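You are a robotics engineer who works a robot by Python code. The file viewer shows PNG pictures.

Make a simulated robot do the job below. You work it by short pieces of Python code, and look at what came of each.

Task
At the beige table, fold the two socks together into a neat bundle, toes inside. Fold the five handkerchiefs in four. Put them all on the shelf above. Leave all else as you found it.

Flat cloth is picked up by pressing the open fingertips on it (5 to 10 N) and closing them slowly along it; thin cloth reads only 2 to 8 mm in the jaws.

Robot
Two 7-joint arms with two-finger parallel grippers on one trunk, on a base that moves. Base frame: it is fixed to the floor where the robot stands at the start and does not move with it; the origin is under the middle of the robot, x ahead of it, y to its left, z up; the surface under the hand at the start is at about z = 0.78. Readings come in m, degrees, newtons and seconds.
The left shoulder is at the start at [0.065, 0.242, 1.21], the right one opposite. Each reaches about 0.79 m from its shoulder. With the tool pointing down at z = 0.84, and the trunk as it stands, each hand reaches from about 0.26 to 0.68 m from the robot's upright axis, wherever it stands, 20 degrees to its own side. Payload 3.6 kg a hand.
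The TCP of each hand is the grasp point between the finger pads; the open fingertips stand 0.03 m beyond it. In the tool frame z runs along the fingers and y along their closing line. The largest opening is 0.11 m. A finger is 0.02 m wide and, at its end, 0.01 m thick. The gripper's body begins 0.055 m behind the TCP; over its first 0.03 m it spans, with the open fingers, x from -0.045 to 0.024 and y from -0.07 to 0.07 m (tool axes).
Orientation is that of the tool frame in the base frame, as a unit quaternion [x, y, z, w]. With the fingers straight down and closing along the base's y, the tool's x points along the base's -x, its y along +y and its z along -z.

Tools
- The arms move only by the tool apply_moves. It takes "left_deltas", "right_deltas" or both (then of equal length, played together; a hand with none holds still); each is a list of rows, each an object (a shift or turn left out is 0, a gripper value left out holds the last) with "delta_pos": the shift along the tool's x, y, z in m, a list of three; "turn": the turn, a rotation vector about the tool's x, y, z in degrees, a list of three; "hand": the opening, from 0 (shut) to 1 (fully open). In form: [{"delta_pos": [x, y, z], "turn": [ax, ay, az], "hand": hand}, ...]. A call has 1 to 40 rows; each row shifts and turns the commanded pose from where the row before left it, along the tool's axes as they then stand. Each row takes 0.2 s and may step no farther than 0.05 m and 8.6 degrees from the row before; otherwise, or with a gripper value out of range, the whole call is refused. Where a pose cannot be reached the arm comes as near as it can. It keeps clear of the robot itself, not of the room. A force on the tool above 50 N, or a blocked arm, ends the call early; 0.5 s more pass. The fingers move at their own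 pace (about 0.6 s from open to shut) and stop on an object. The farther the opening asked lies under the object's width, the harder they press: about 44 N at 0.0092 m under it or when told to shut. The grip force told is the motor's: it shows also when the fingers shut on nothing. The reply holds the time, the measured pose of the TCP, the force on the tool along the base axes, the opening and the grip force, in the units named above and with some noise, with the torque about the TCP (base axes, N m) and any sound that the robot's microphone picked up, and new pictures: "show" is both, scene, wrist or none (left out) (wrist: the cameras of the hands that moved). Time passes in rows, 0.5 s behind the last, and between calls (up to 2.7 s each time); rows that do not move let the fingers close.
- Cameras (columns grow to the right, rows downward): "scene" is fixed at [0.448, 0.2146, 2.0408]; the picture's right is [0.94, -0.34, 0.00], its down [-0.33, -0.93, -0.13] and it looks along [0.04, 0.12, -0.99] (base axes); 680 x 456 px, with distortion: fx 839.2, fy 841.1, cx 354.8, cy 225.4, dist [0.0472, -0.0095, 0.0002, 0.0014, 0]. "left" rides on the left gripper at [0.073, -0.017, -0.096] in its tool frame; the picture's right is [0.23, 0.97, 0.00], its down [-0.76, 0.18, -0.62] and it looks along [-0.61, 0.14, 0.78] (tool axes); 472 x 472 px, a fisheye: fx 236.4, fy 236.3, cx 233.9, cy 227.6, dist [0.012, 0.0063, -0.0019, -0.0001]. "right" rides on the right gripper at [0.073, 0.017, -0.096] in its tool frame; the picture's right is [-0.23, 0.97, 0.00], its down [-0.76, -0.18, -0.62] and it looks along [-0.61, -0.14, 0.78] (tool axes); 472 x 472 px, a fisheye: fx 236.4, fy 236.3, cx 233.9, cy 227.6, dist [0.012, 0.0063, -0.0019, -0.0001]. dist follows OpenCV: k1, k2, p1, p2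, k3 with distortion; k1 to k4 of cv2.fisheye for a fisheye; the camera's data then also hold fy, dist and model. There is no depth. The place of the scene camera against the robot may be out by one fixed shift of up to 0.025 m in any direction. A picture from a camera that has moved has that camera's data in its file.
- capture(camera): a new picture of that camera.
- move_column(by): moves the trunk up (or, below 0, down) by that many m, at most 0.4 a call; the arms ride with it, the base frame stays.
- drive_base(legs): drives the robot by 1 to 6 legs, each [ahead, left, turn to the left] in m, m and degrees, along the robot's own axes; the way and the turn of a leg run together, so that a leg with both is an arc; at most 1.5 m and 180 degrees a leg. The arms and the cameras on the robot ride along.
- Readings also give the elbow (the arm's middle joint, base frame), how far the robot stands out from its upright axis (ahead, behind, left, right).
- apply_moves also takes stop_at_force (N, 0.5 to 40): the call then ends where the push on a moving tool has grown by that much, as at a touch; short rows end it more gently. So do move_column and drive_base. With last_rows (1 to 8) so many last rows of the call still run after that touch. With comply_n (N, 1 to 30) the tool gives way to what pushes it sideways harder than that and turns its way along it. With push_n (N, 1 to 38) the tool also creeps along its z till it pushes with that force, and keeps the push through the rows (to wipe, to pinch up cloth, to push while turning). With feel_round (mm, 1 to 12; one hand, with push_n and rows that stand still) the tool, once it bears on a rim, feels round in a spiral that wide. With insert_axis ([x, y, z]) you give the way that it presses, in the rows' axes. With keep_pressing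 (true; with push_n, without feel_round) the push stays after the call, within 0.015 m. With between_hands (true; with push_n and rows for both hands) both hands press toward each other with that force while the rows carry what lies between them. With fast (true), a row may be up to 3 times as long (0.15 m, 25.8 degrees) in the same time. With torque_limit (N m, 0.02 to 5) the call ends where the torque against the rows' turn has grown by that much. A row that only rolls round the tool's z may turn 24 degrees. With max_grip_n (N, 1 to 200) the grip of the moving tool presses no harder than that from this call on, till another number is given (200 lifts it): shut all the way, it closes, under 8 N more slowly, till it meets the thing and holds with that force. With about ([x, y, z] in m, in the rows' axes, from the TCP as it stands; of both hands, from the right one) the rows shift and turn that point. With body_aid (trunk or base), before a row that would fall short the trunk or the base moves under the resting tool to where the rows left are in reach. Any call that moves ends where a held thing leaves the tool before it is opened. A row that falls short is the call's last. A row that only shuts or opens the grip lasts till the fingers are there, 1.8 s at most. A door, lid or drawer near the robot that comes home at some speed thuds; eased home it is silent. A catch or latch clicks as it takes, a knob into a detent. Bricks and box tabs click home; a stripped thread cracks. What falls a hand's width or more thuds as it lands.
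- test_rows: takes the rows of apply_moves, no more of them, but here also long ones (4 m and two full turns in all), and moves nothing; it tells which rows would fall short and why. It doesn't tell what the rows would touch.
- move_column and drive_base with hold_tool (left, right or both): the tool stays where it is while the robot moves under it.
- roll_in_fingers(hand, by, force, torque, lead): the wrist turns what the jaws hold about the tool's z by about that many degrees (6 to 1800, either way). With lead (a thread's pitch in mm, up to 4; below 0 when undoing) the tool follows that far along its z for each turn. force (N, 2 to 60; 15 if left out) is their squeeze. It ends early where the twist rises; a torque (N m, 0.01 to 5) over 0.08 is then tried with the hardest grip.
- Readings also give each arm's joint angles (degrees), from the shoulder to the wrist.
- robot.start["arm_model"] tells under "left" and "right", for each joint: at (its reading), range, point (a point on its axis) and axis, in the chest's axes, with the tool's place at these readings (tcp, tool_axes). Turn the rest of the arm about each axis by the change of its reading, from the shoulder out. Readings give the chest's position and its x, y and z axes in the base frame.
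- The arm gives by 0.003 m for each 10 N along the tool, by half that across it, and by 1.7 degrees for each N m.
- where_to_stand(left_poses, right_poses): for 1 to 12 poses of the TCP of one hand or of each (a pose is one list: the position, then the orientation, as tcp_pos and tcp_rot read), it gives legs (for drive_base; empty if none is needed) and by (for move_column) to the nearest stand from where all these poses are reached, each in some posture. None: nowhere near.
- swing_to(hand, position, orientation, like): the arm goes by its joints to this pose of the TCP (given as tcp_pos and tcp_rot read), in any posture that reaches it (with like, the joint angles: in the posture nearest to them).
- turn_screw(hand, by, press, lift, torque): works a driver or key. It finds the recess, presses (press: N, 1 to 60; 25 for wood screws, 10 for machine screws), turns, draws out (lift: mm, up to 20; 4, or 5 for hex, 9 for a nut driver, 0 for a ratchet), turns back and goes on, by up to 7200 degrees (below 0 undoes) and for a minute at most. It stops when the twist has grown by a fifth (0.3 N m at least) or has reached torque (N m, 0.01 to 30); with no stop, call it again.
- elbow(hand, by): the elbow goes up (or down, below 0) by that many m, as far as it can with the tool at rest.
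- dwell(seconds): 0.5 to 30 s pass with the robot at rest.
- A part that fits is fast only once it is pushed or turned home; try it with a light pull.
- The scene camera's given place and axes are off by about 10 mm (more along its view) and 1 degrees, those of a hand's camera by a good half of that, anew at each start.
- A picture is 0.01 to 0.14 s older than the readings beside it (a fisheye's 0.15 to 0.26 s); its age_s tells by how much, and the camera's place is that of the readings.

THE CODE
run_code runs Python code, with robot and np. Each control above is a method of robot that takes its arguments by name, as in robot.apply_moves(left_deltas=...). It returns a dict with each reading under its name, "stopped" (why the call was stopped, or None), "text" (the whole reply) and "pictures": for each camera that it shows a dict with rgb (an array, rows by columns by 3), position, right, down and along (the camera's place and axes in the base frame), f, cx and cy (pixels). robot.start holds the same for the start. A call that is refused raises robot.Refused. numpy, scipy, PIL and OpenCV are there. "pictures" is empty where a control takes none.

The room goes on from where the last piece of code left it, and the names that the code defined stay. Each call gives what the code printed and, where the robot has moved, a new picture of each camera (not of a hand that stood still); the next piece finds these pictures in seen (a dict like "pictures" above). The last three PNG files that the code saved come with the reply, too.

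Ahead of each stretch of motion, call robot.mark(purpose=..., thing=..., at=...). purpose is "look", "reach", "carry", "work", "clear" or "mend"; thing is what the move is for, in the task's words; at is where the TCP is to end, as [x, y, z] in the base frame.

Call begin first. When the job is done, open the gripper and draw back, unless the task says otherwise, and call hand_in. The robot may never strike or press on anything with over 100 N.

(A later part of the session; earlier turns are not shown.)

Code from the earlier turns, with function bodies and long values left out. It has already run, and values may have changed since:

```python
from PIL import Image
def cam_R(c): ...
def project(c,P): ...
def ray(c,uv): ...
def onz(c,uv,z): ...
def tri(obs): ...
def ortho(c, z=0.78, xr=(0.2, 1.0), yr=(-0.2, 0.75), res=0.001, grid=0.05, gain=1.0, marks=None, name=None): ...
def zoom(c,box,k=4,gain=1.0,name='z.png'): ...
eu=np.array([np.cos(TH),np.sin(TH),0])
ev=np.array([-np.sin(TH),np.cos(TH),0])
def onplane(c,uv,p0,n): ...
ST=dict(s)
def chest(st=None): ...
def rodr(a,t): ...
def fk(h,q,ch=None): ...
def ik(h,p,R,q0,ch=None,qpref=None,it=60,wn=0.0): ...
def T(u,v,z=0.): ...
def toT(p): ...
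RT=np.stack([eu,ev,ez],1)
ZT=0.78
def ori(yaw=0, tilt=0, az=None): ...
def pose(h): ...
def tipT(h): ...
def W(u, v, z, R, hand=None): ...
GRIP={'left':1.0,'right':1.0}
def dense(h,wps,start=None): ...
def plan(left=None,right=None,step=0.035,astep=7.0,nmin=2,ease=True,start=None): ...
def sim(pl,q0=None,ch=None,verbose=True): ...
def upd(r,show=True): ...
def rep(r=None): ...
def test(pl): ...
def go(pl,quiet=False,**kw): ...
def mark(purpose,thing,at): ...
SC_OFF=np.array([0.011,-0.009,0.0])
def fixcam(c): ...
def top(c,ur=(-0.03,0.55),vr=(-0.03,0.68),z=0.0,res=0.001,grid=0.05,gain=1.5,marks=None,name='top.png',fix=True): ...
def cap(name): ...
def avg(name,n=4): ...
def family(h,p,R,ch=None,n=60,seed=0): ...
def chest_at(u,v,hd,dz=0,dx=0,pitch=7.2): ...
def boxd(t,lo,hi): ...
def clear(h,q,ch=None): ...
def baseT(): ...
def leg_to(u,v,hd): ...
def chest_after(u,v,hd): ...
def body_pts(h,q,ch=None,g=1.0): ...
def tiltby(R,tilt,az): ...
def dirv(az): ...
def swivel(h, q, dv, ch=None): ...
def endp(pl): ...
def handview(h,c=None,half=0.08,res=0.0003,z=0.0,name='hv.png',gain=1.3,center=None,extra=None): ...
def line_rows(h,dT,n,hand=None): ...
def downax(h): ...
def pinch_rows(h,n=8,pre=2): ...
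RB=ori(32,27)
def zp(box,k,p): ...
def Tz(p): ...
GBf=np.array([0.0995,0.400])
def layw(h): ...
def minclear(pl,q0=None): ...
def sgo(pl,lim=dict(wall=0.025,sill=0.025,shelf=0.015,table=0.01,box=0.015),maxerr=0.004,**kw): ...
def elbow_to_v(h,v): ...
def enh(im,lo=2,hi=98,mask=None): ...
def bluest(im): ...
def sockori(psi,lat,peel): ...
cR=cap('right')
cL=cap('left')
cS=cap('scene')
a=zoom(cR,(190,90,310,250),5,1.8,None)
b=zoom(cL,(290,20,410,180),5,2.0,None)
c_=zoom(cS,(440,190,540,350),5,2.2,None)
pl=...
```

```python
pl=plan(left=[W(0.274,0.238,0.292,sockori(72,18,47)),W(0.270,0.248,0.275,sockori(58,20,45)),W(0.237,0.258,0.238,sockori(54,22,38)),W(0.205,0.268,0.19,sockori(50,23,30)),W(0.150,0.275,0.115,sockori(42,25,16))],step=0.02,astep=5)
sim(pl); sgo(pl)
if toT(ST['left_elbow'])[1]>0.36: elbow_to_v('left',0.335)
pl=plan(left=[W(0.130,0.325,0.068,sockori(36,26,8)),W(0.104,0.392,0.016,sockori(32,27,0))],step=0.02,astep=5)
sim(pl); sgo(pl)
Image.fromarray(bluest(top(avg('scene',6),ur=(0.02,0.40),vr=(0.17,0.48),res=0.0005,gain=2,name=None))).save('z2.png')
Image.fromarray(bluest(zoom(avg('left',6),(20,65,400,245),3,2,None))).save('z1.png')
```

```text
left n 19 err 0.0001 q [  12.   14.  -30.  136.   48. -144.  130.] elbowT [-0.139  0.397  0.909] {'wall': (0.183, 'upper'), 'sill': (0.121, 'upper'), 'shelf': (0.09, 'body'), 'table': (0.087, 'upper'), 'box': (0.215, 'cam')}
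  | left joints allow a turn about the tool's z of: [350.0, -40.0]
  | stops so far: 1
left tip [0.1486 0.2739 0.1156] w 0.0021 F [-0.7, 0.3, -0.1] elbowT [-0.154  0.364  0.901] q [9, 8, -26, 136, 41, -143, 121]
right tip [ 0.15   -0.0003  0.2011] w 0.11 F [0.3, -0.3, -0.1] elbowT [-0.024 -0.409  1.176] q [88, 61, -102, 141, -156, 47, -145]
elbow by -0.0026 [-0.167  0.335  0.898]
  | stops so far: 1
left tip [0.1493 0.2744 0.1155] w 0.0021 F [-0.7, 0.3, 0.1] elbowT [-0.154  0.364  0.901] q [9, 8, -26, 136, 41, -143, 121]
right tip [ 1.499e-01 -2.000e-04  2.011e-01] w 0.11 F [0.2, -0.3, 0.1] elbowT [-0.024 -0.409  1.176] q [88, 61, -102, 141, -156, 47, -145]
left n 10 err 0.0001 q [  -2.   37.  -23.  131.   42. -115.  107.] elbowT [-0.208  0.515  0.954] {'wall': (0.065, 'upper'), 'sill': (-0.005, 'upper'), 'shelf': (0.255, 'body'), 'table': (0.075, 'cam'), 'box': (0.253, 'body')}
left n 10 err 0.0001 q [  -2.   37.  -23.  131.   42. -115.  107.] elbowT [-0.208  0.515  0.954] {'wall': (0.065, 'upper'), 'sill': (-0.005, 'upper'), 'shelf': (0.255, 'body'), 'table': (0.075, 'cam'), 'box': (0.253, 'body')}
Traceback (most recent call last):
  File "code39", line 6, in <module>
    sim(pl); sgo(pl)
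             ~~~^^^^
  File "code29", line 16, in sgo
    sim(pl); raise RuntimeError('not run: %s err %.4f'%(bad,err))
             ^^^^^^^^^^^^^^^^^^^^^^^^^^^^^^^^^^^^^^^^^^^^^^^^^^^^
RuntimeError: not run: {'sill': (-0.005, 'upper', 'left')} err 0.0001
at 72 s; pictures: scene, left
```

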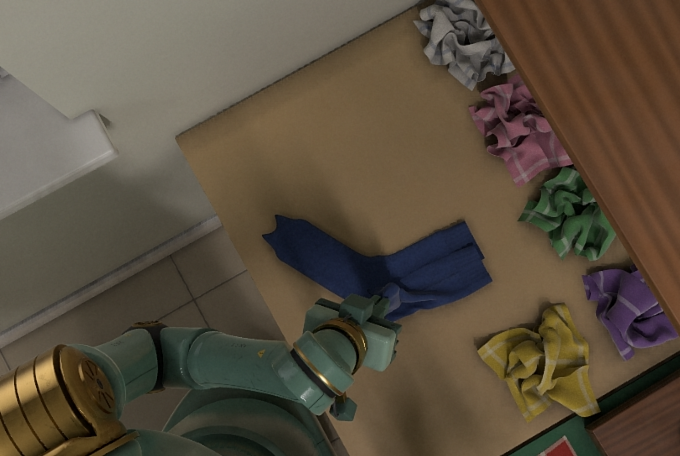

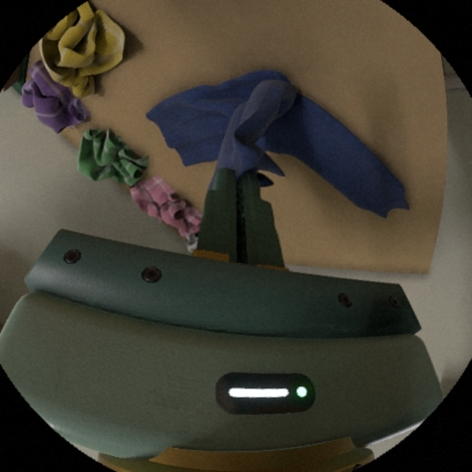

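```python
pl=plan(left=[W(0.128,0.315,0.075,sockori(37,26,9)),W(0.118,0.35,0.048,sockori(35,26,5))],step=0.02,astep=5)
sim(pl); sgo(pl)
elbow_to_v('left',0.385)
pl=plan(left=[W(0.104,0.392,0.016,sockori(32,27,0))],step=0.02,astep=5)
sim(pl); sgo(pl)
Image.fromarray(bluest(top(avg('scene',6),ur=(0.02,0.40),vr=(0.17,0.48),res=0.0005,gain=2,name=None))).save('z2.png')
Image.fromarray(bluest(zoom(avg('left',6),(20,65,400,245),3,2,None))).save('z1.png')
```

```text
left n 7 err 0.0001 q [   2.   28.  -24.  134.   44. -126.  112.] elbowT [-0.192  0.471  0.928] {'wall': (0.109, 'upper'), 'sill': (0.045, 'upper'), 'shelf': (0.255, 'body'), 'table': (0.108, 'cam'), 'box': (0.253, 'body')}
  | left joints allow a turn about the tool's z of: [330.0, -90.0]
  | stops so far: 1
left tip [0.1179 0.3501 0.0483] w 0.0021 F [-0.1, -0.2, 0.3] elbowT [-0.192  0.471  0.929] q [2, 28, -24, 134, 44, -126, 113]
right tip [ 1.499e-01 -2.000e-04  2.008e-01] w 0.11 F [0.1, -0.1, 0.1] elbowT [-0.024 -0.409  1.176] q [87, 61, -102, 141, -156, 47, -144]
elbow by -0.0253 [-0.226  0.383  0.904]
  | stops so far: 1
left tip [0.1181 0.3501 0.0483] w 0.0021 F [-0.5, 0.1, 0.1] elbowT [-0.22   0.406  0.907] q [-3, 14, -14, 134, 35, -124, 96]
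right tip [ 0.1499 -0.0003  0.2012] w 0.11 F [0.2, -0.2, 0.2] elbowT [-0.024 -0.409  1.176] q [87, 61, -102, 141, -156, 47, -145]
left n 5 err 0.0001 q [  -8.   23.  -13.  131.   35. -115.   91.] elbowT [-0.238  0.454  0.925] {'wall': (0.126, 'upper'), 'sill': (0.062, 'upper'), 'shelf': (0.315, 'body'), 'table': (0.075, 'cam'), 'box': (0.313, 'body')}
  | left joints allow a turn about the tool's z of: [320.0, -70.0]
  | stops so far: 1
left tip [0.104  0.3919 0.016 ] w 0.0021 F [-0.4, 0.2, 0.6] elbowT [-0.239  0.452  0.924] q [-8, 23, -12, 131, 34, -114, 91]
right tip [ 1.499e-01 -2.000e-04  2.011e-01] w 0.11 F [0.0, -0.2, 0.2] elbowT [-0.024 -0.409  1.176] q [87, 61, -102, 141, -156, 47, -145]
at 76 s; pictures: scene, left, z2.png, z1.png
```

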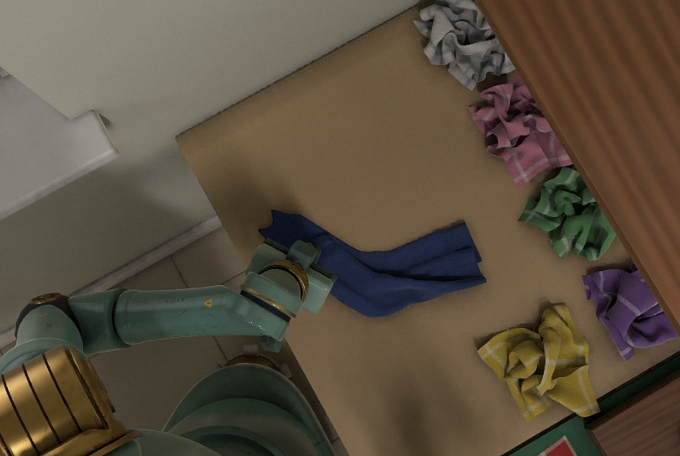

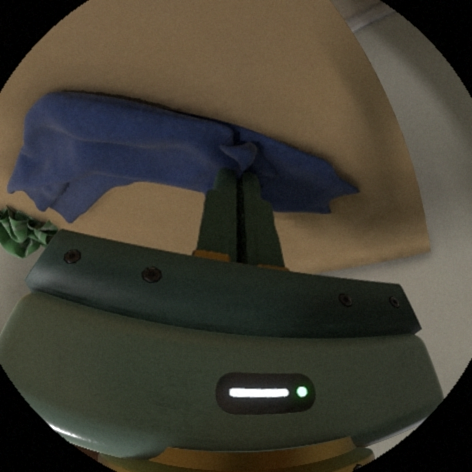

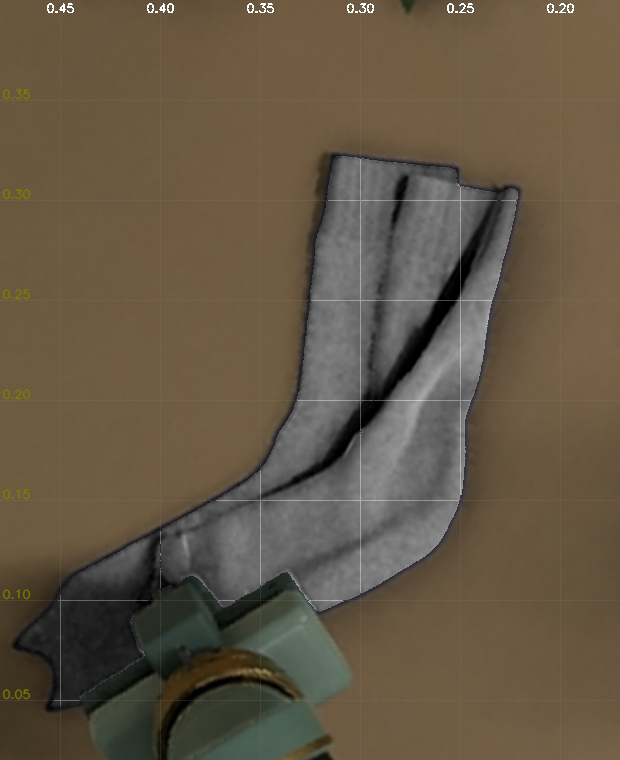

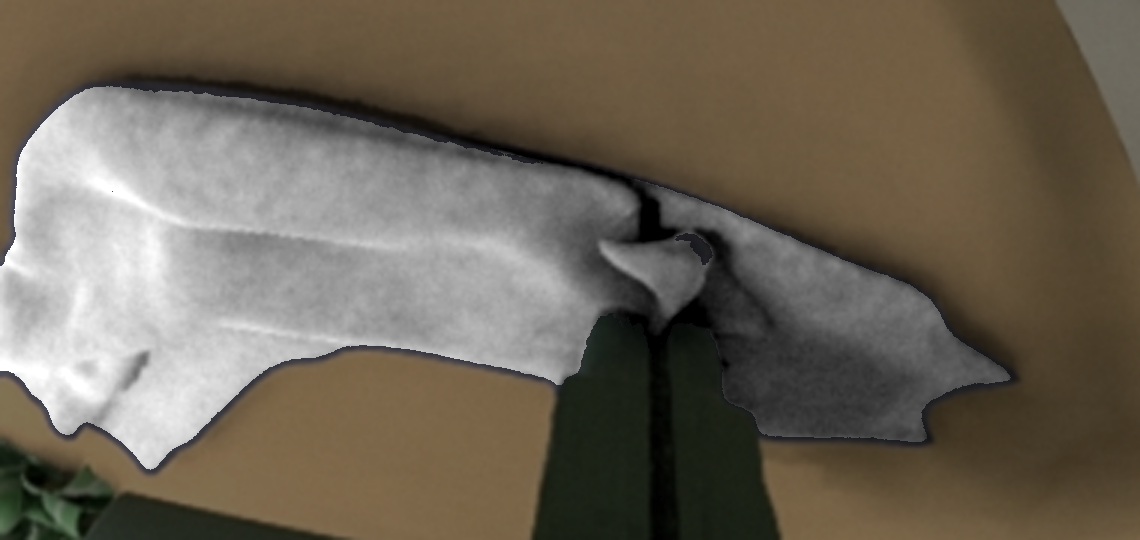

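```python
R_=sockori(32,27,0)
pl=plan(left=[W(0.102,0.394,0.042,sockori(32,27,-8)),W(0.097,0.402,0.03,sockori(32,27,-10)),W(0.101,0.396,0.012,sockori(32,27,0))],step=0.012,astep=4)
mark('mend','left sock, tucked toe',pl['left']['p'][-1])
sgo(pl)
a=bluest(zoom(avg('left',4),(140,90,400,245),3,2,None))
mark('clear','left sock',pl['left']['p'][-1])
pl=plan(left=[W(0.101,0.396,0.0125,R_,0.3)],nmin=2,ease=False); go(pl,quiet=True)
b=bluest(zoom(avg('left',4),(140,90,400,245),3,2,None))
Image.fromarray(np.vstack([a,b])).save('z1.png'); rep()
```

```text
| left joints allow a turn about the tool's z of: [320.0, -70.0]
  | stops so far: 1
left tip [0.1007 0.3963 0.0128] w 0.0021 F [-0.9, 0.2, 1.2] elbowT [-0.24   0.463  0.929] q [-8, 25, -13, 130, 35, -114, 93]
right tip [ 1.498e-01 -2.000e-04  2.012e-01] w 0.11 F [0.1, -0.1, 0.2] elbowT [-0.024 -0.409  1.176] q [87, 61, -102, 141, -156, 47, -145]
left tip [0.1014 0.3958 0.0115] w 0.0331 F [-0.3, 0.2, 0.6] elbowT [-0.241  0.465  0.929] q [-8, 26, -13, 130, 35, -113, 92]
right tip [ 1.499e-01 -2.000e-04  2.010e-01] w 0.11 F [0.0, -0.2, 0.2] elbowT [-0.024 -0.409  1.176] q [87, 61, -102, 141, -156, 47, -145]
at 79 s; pictures: scene, left, z1.png
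```

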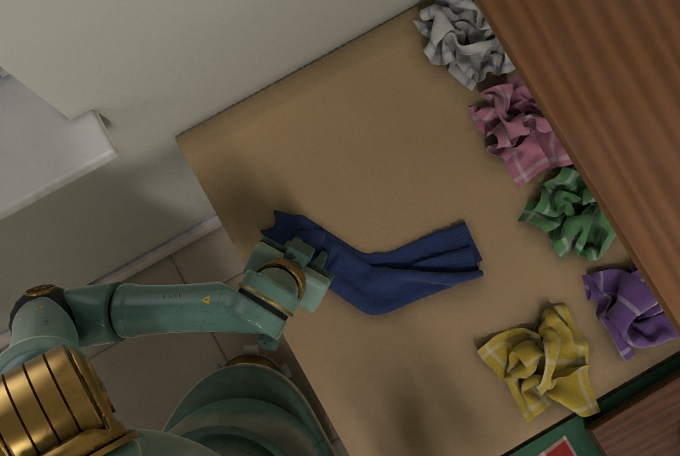

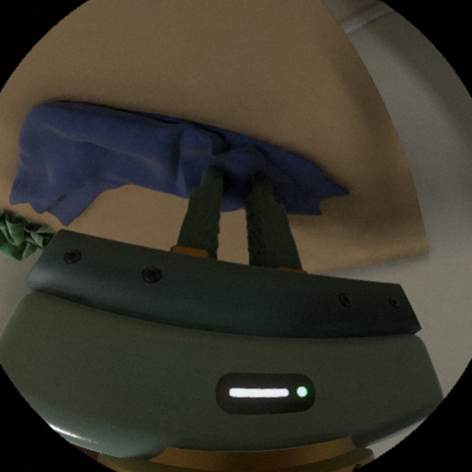

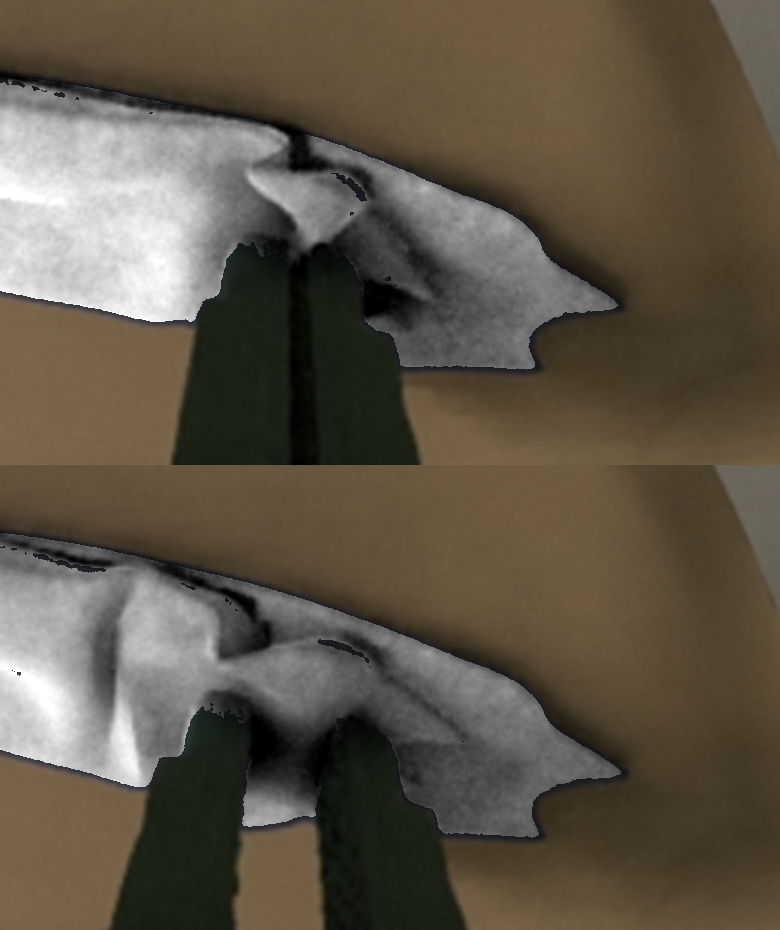

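```python
a=bluest(top(avg('scene',10),ur=(0.08,0.36),vr=(0.19,0.40),res=0.00035,gain=2,name=None,grid=0.02))
Image.fromarray(a).save('z2.png')
Image.fromarray(bluest(zoom(avg('right',8),(235,75,405,145),6,1.5,None))).save('z3.png')
```

```text
at 79 s; pictures: z2.png, z3.png
```

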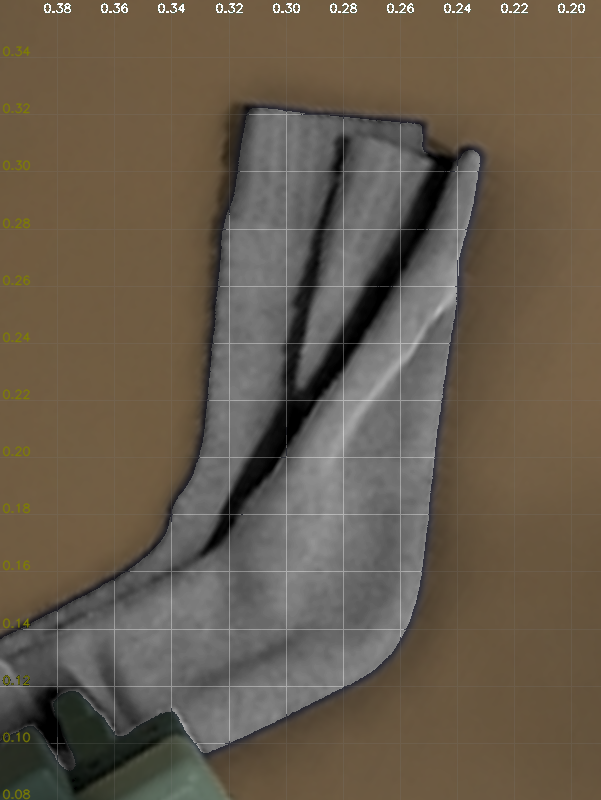

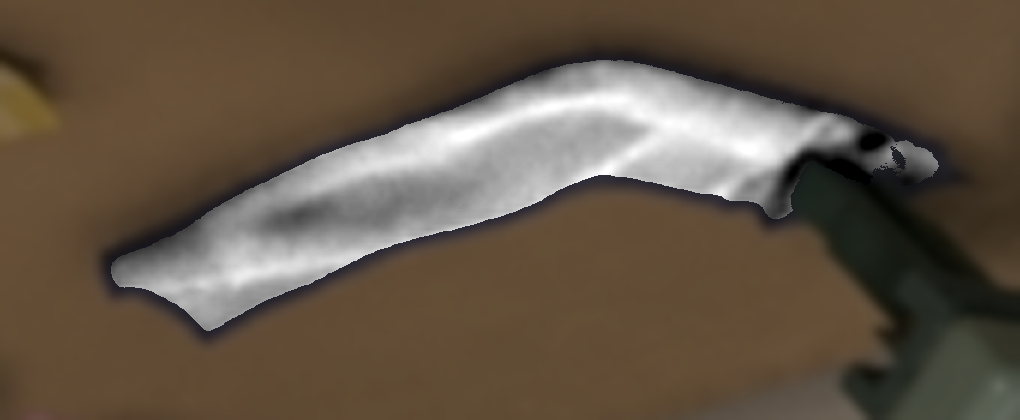

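```python
pl=plan(left=[W(0.103,0.392,0.04,sockori(32,27,0)),W(0.19,0.31,0.085,ori(10,15),0.3),W(0.288,0.243,0.055,ori(-10,5),0.27)],step=0.035)
mark('reach','left sock (cuff corner)',W(0.29,0.243,0.01,ori(-10,5))[0])
sim(pl); sgo(pl)
cL=avg('left',8)
Image.fromarray(bluest(zoom(cL,(100,0,420,260),3.5,2,None))).save('z1.png')
Image.fromarray(bluest(zoom(avg('right',8),(235,75,405,145),6,1.5,None))).save('z3.png')
```

```text
left n 10 err 0.0001 q [  42.    4.  -21.   81.   67. -137.   63.] elbowT [0.009 0.343 0.971] {'wall': (0.116, 'upper'), 'sill': (0.051, 'upper'), 'shelf': (0.109, 'fore'), 'table': (0.071, 'cam'), 'box': (0.161, 'body')}
  | left joints allow a turn about the tool's z of: [240.0, -120.0]
  | stops so far: 1
left tip [0.2881 0.2419 0.0559] w 0.0301 F [0.0, 0.4, -0.3] elbowT [0.007 0.338 0.971] q [42, 2, -20, 81, 65, -138, 63]
right tip [ 1.499e-01 -2.000e-04  2.010e-01] w 0.11 F [0.2, 0.0, 0.2] elbowT [-0.024 -0.409  1.176] q [87, 61, -102, 141, -156, 47, -144]
at 81 s; pictures: scene, left, z1.png, z3.png
```

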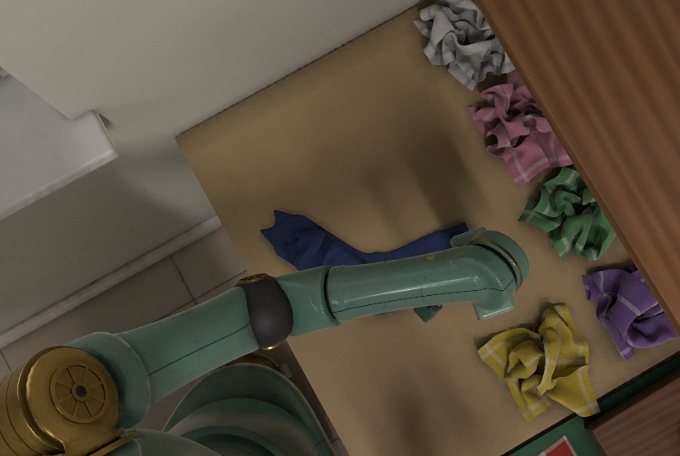

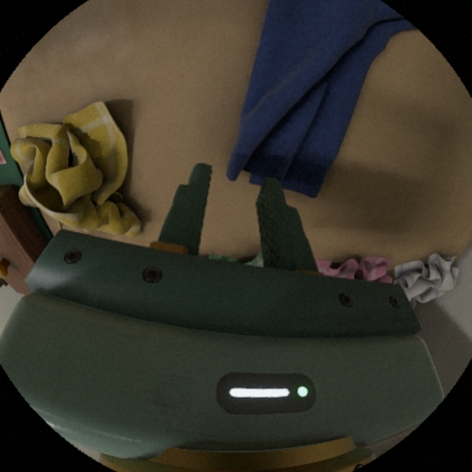

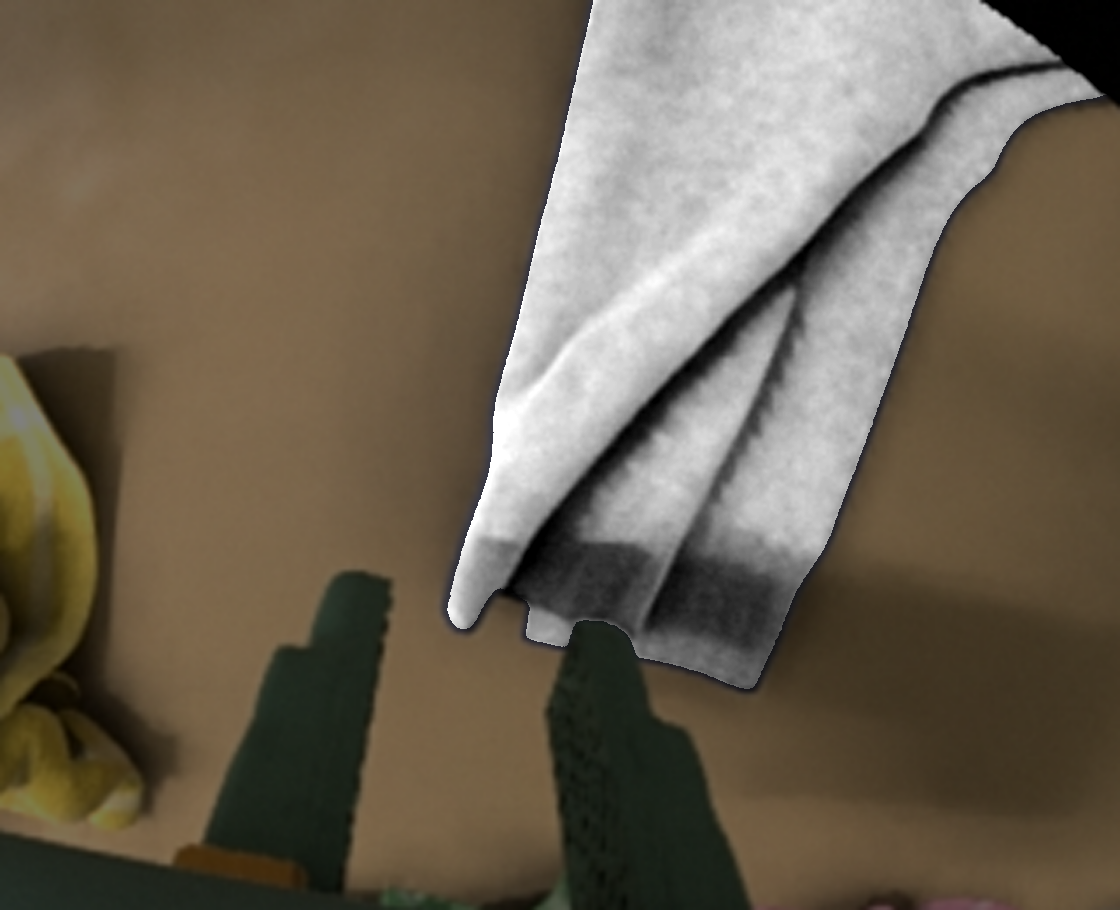

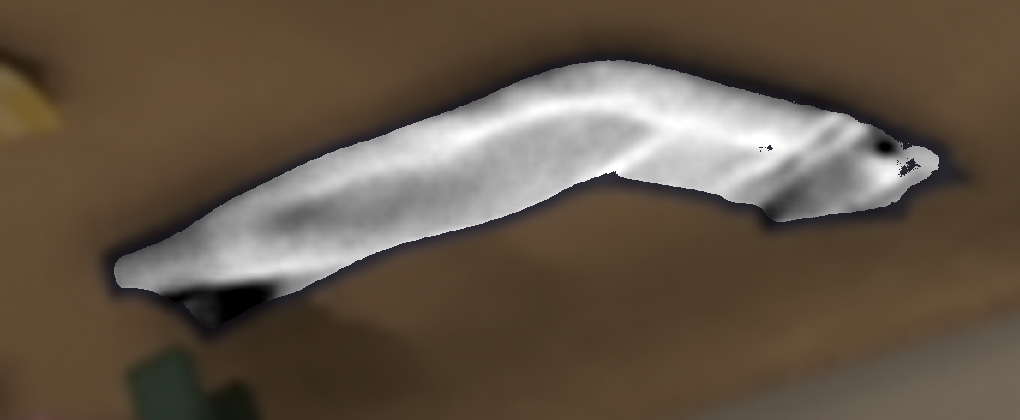

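```python
for z in (0.008,0.014,0.02): print(z,Tz(onz(cL,[zp((100,0),3.5,(460,615)),zp((100,0),3.5,(500,535))],ZT+z)).round(3).tolist())
print('B corners',Tz(onz(cL,[zp((100,0),3.5,(528,637)),zp((100,0),3.5,(755,686))],ZT+0.004)).round(3).tolist())
```

```text
0.008 [[0.302, 0.239, 0.008], [0.281, 0.247, 0.008]]
0.014 [[0.298, 0.24, 0.014], [0.278, 0.247, 0.014]]
0.02 [[0.295, 0.24, 0.02], [0.275, 0.247, 0.02]]
B corners [[0.31, 0.256, 0.004], [0.319, 0.317, 0.004]]
at 81 s; pictures: none, as the robot has not moved
```

```python
SC_OFF=SC_OFF-0.004*eu+0.003*ev
Rc=ori(-10,5)
mark('mend','left sock, pleat in its leg',W(0.287,0.243,0.0075,Rc)[0])
sgo(plan(left=[W(0.287,0.243,0.0075,Rc,0.25)],step=0.02))
r=upd(robot.apply_moves(left_deltas=[{'hand':0.0}])); GRIP['left']=0.0; print(ST['left_grasp_force'],ST['time'])
if ST['left_width']>0.001:
    sgo(plan(left=[W(0.287,0.255,0.05,ori(-6,10)),W(0.272,0.285,0.095,ori(0,15))],step=0.02))
Image.fromarray(bluest(zoom(avg('left',4),(100,0,420,260),3,2,None))).save('z1.png')
Image.fromarray(bluest(zoom(avg('right',4),(235,75,405,185),6,1.5,None))).save('z3.png')
```

```text
| left joints allow a turn about the tool's z of: [230.0, -130.0]
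  | stops so far: 1
left tip [0.2864 0.2435 0.0067] w 0.0271 F [-0.3, 0.1, 0.3] elbowT [-0.001  0.348  0.964] q [40, 5, -24, 75, 58, -123, 55]
right tip [ 1.500e-01 -2.000e-04  2.011e-01] w 0.11 F [0.2, 0.0, 0.4] elbowT [-0.024 -0.409  1.176] q [87, 61, -102, 141, -156, 47, -144]
  | left joints allow a turn about the tool's z of: [230.0, -130.0]
  | stops so far: 1
left tip [0.2863 0.2438 0.0068] w 0.0024 F [-0.2, 0.1, 0.3] elbowT [-0.001  0.349  0.964] q [40, 5, -24, 76, 58, -123, 55]
right tip [ 0.15   -0.0003  0.201 ] w 0.11 F [0.3, -0.1, 0.3] elbowT [-0.024 -0.409  1.176] q [87, 61, -102, 141, -156, 47, -144]
44.0 83.0
  | left joints allow a turn about the tool's z of: [260.0, -90.0]
  | stops so far: 1
left tip [0.2723 0.2851 0.0948] w 0.0024 F [-0.2, -0.1, -0.5] elbowT [-0.026  0.362  0.947] q [34, 6, -15, 100, 66, -143, 73]
right tip [ 0.15   -0.0003  0.2009] w 0.11 F [0.3, 0.0, 0.2] elbowT [-0.024 -0.409  1.176] q [88, 61, -102, 141, -156, 47, -145]
at 85 s; pictures: scene, left, z1.png, z3.png
```

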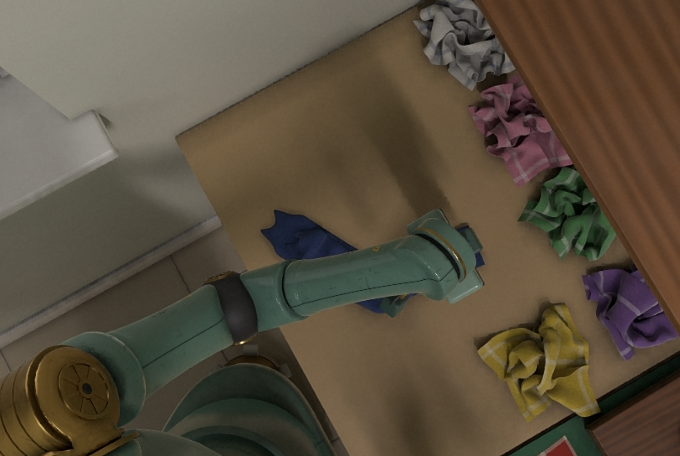

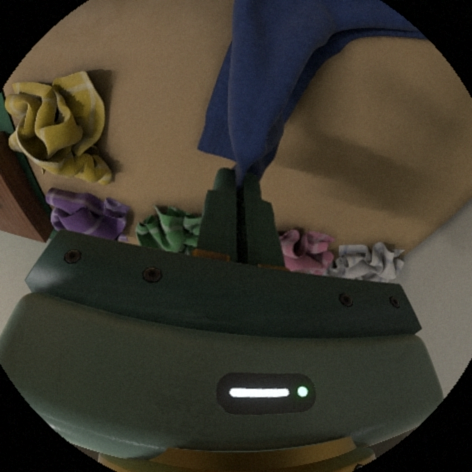

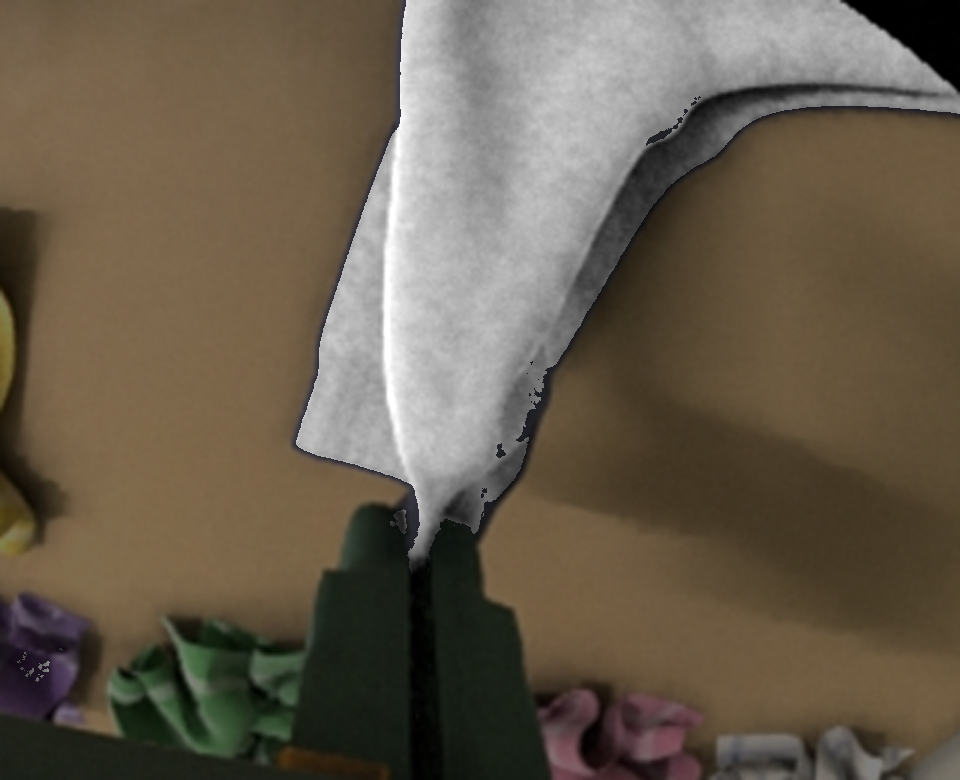

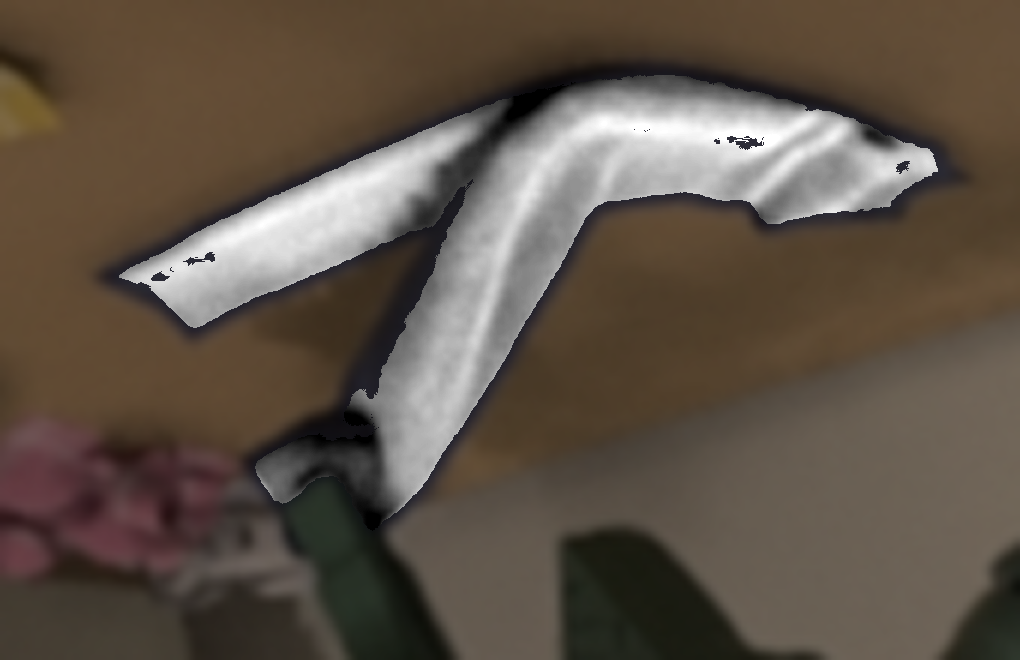

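```python
Rc=ori(-3,8)
mark('carry','left sock, onto the right sock',W(0.297,0.283,0.012,Rc)[0])
sgo(plan(left=[W(0.29,0.284,0.05,ori(-2,12)),W(0.297,0.283,0.012,Rc)],step=0.018))
a=bluest(zoom(avg('left',3),(130,30,390,240),3,2,None))
sgo(plan(left=[W(0.297,0.283,0.0125,Rc,0.35)],nmin=2,ease=False),quiet=True)
b=bluest(zoom(avg('left',3),(130,30,390,240),3,2,None))
Image.fromarray(np.hstack([a,b])).save('z1.png')
```

```text
| left joints allow a turn about the tool's z of: [240.0, -140.0]
  | stops so far: 1
left tip [0.2971 0.2835 0.0121] w 0.0024 F [-0.6, 0.1, -0.1] elbowT [-0.006  0.371  0.961] q [39, 9, -21, 78, 57, -120, 57]
right tip [ 1.501e-01 -2.000e-04  2.010e-01] w 0.11 F [0.4, 0.0, 0.2] elbowT [-0.024 -0.409  1.176] q [88, 61, -102, 141, -156, 47, -145]
at 87 s; pictures: scene, left, z1.png
```

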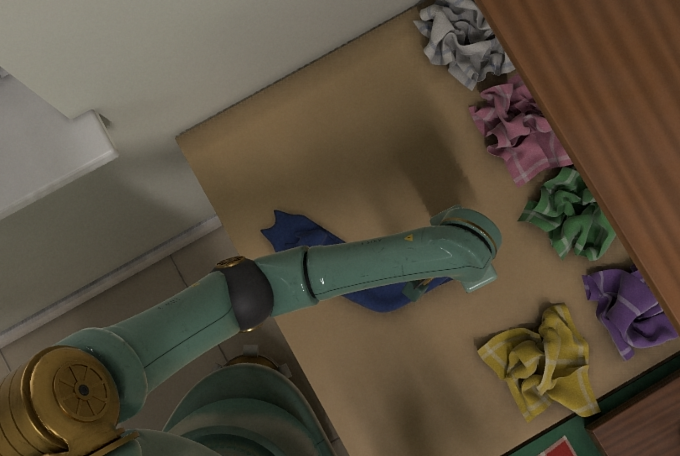

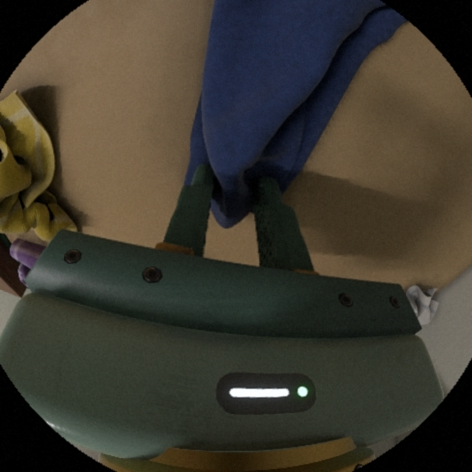

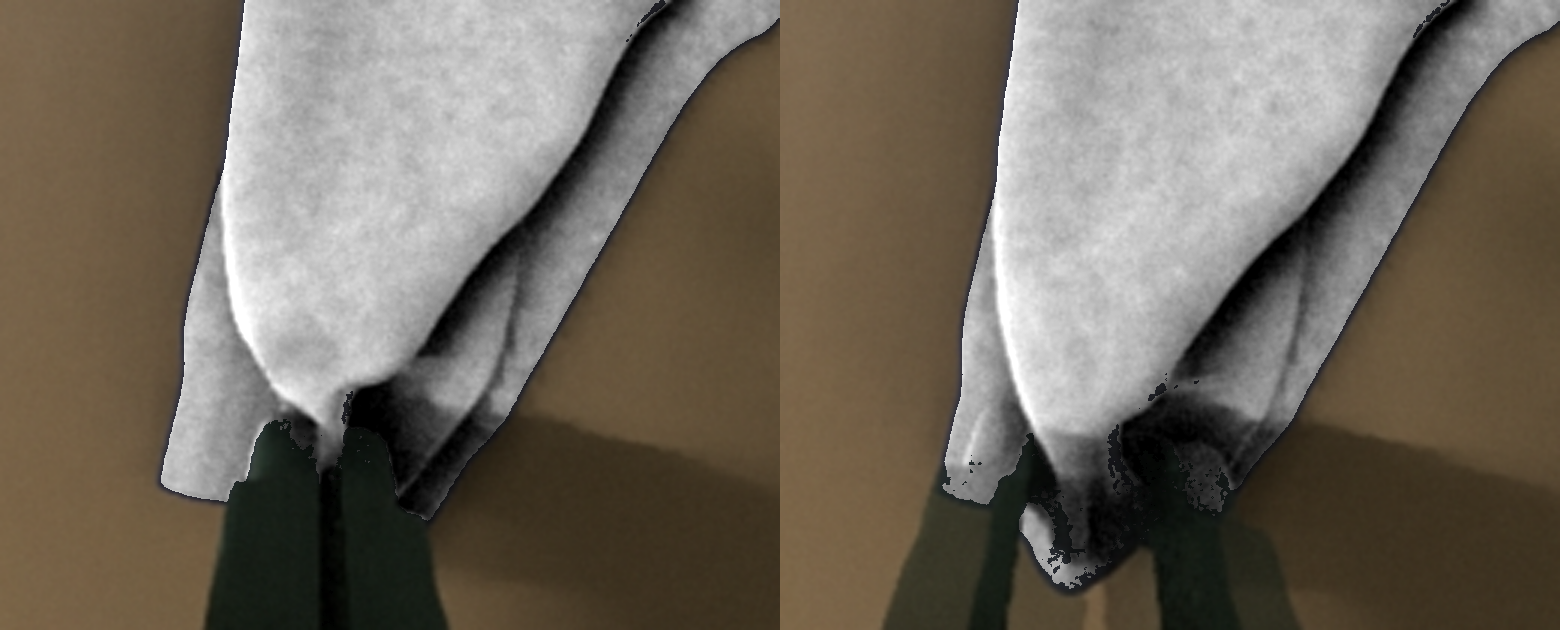

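```python
Rt=ori(30,15)
pl=plan(left=[W(0.295,0.283,0.055,ori(-3,8)),W(0.19,0.35,0.085,ori(15,12),0.45),W(0.085,0.43,0.05,Rt,0.5)],step=0.035)
mark('reach','both socks (toes)',W(0.085,0.43,0.005,Rt)[0])
sim(pl); sgo(pl)
Image.fromarray(bluest(top(avg('scene',8),ur=(0.02,0.36),vr=(0.19,0.50),res=0.0005,gain=2,name=None))).save('z2.png')
cL=avg('left',6)
Image.fromarray(bluest(top(cL,ur=(0.0,0.2),vr=(0.28,0.52),res=0.0003,z=0.004,gain=2,name=None,grid=0.02))).save('z1.png')
```

```text
left n 11 err 0.0002 q [  -5.   21.    5.  134.   68. -140.   92.] elbowT [-0.222  0.448  0.92 ] {'wall': (0.132, 'upper'), 'sill': (0.07, 'upper'), 'shelf': (0.113, 'fore'), 'table': (0.087, 'upper'), 'box': (0.202, 'body')}
  | left joints allow a turn about the tool's z of: [290.0, -100.0]
  | stops so far: 1
left tip [0.0846 0.4299 0.0514] w 0.0554 F [-0.4, 0.2, 0.2] elbowT [-0.216  0.511  0.952] q [-5, 34, -2, 134, 72, -132, 102]
right tip [ 1.499e-01 -2.000e-04  2.010e-01] w 0.11 F [0.0, -0.2, 0.0] elbowT [-0.024 -0.409  1.176] q [88, 61, -102, 141, -156, 47, -145]
at 90 s; pictures: scene, left, z2.png, z1.png
```

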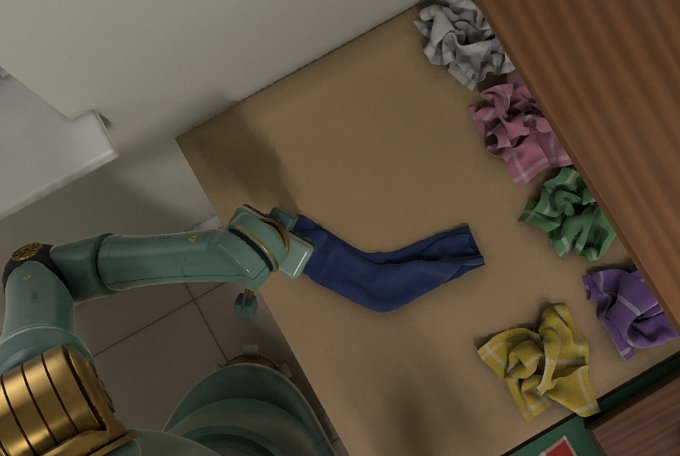

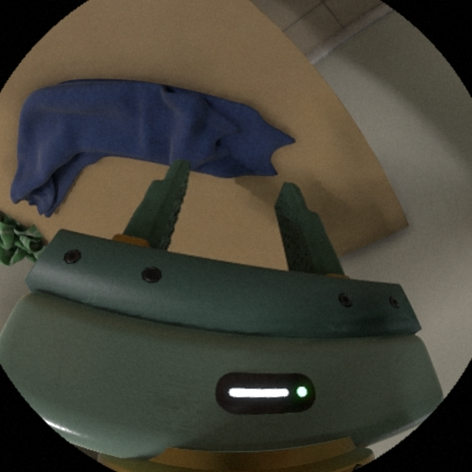

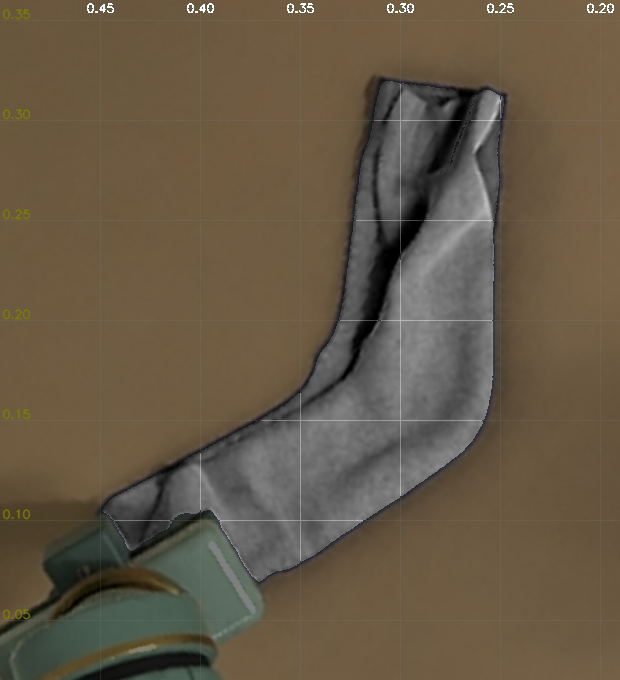

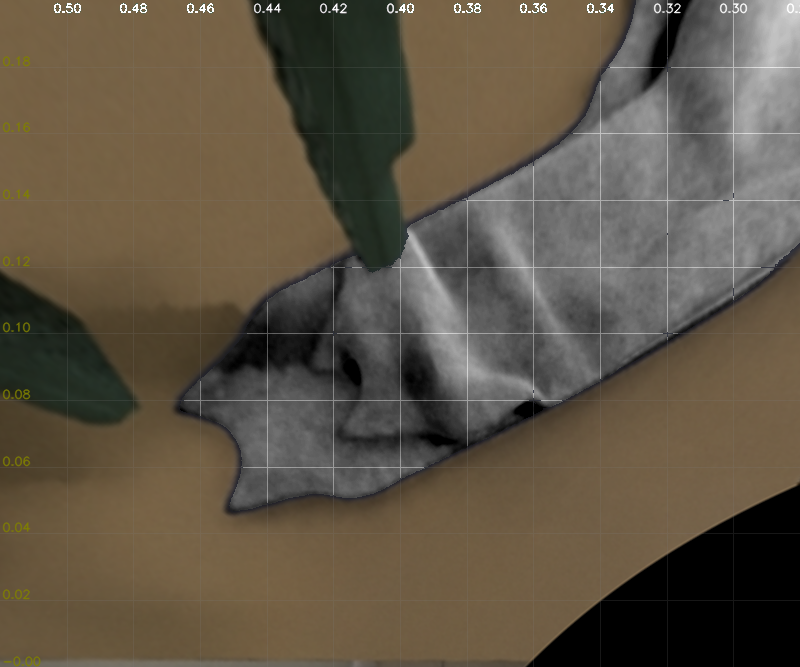

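```python
elbow_to_v('left',0.43)
Rt=tiltby(ori(29,12),-2.0,119)   # leans 2 degrees so that both tips touch (one layer / two layers)
print('tip heights',[(Rt@np.array([0,s_*0.029,0]))[2].round(4) for s_ in(1,-1)], (RT.T@Rt[:,1]).round(2))
sgo(plan(left=[W(0.0875,0.415,0.016,Rt,0.44)],step=0.02))
r=upd(robot.apply_moves(left_deltas=line_rows('left',[0,0,-0.02],5),stop_at_force=5))
zoom(avg('left',3),(130,100,350,270),4,1.8,'z1.png');
```

```text
elbow by -0.0395 [-0.221  0.427  0.913]
  | stops so far: 1
left tip [0.0847 0.4303 0.0512] w 0.0554 F [-0.6, 0.4, 0.1] elbowT [-0.22   0.428  0.913] q [-4, 17, 7, 134, 68, -143, 90]
right tip [0.15   0.     0.2011] w 0.11 F [0.2, -0.1, 0.0] elbowT [-0.024 -0.409  1.176] q [88, 61, -102, 141, -156, 47, -145]
tip heights [np.float64(-0.001), np.float64(0.001)] [-0.48  0.87 -0.03]
  | left joints allow a turn about the tool's z of: [280.0, -60.0]
  | stops so far: 1
left tip [0.0878 0.4138 0.016 ] w 0.0495 F [-0.9, 0.0, -0.1] elbowT [-0.227  0.431  0.914] q [-5, 17, 3, 128, 61, -131, 84]
right tip [ 1.499e-01 -1.000e-04  2.011e-01] w 0.11 F [0.1, -0.3, 0.0] elbowT [-0.024 -0.409  1.176] q [88, 61, -102, 141, -156, 47, -145]
STOPPED: stopped in row 5 (left hand): the force on the tool changed by as much as was asked; the commanded pose now lies on the row's line, as far along as the tool got
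  | left joints allow a turn about the tool's z of: [280.0, -60.0]
  | stops so far: 1
  | stopped in row 5 (left hand): the force on the tool changed by as much as was asked; the commanded pose now lies on the row's line, as far along as the tool got
left tip [0.0874 0.414  0.0058] w 0.0495 F [-0.1, 0.5, 2.1] elbowT [-0.231  0.432  0.915] q [-6, 18, 3, 127, 59, -128, 82]
right tip [ 0.1497 -0.0003  0.2011] w 0.11 F [-0.2, -0.1, 0.2] elbowT [-0.024 -0.409  1.176] q [88, 61, -102, 141, -156, 47, -145]
at 94 s; pictures: scene, left, z1.png
```

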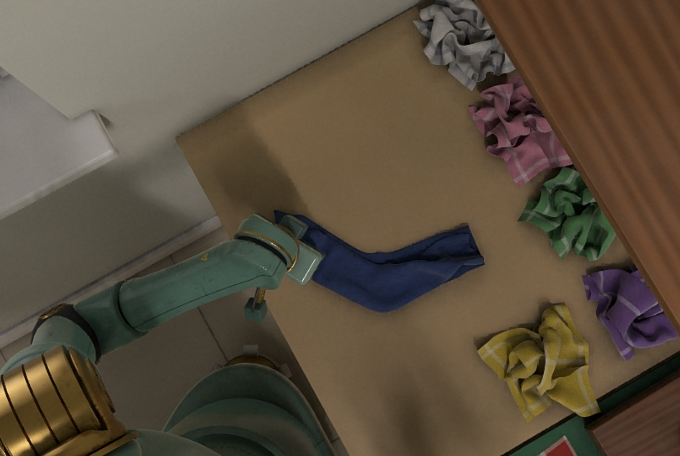

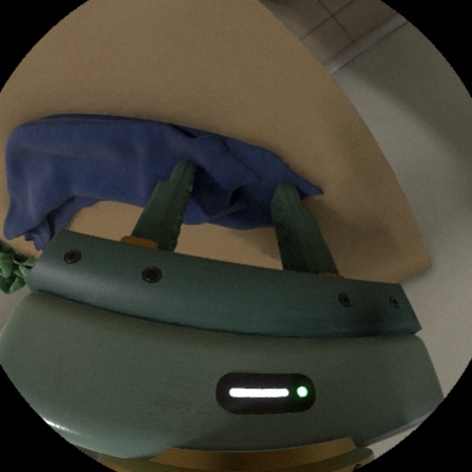

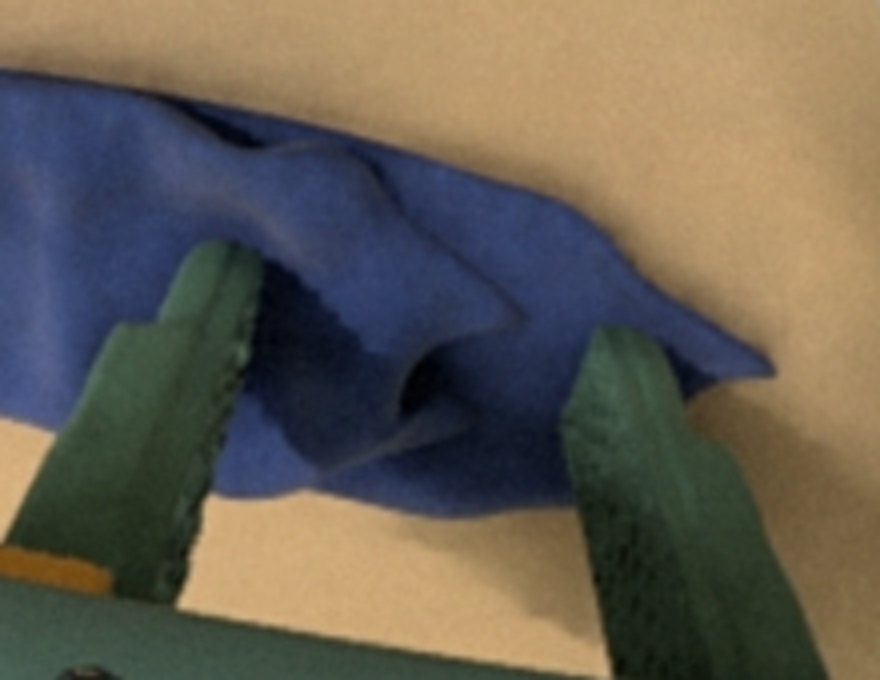

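```python
t0=ST['time']
rows=[{'delta_pos':[0,0,0.001]},{'delta_pos':[0,0,0.0005]}]+[{'delta_pos':[0,0,0.00005],'hand':float(0.44*(1-(i+1)/9))} for i in range(9)]+[{'hand':0.0}]
r=upd(robot.apply_moves(left_deltas=rows,push_n=7)); GRIP['left']=0.0
print(ST['left_grasp_force'],ST['time']-t0)
zoom(cap('left'),(130,100,350,270),4,1.8,'z1.png');
```

```text
| left joints allow a turn about the tool's z of: [280.0, -60.0]
  | stops so far: 1
left tip [0.088  0.4139 0.0055] w 0.0072 F [0.4, -1.3, 6.9] elbowT [-0.232  0.434  0.916] q [-6, 18, 3, 127, 59, -127, 82]
right tip [ 0.1497 -0.0005  0.2012] w 0.11 F [-0.2, 0.0, 0.0] elbowT [-0.024 -0.409  1.176] q [88, 61, -102, 141, -156, 47, -145]
6.2 7.5
at 102 s; pictures: scene, left, z1.png
```

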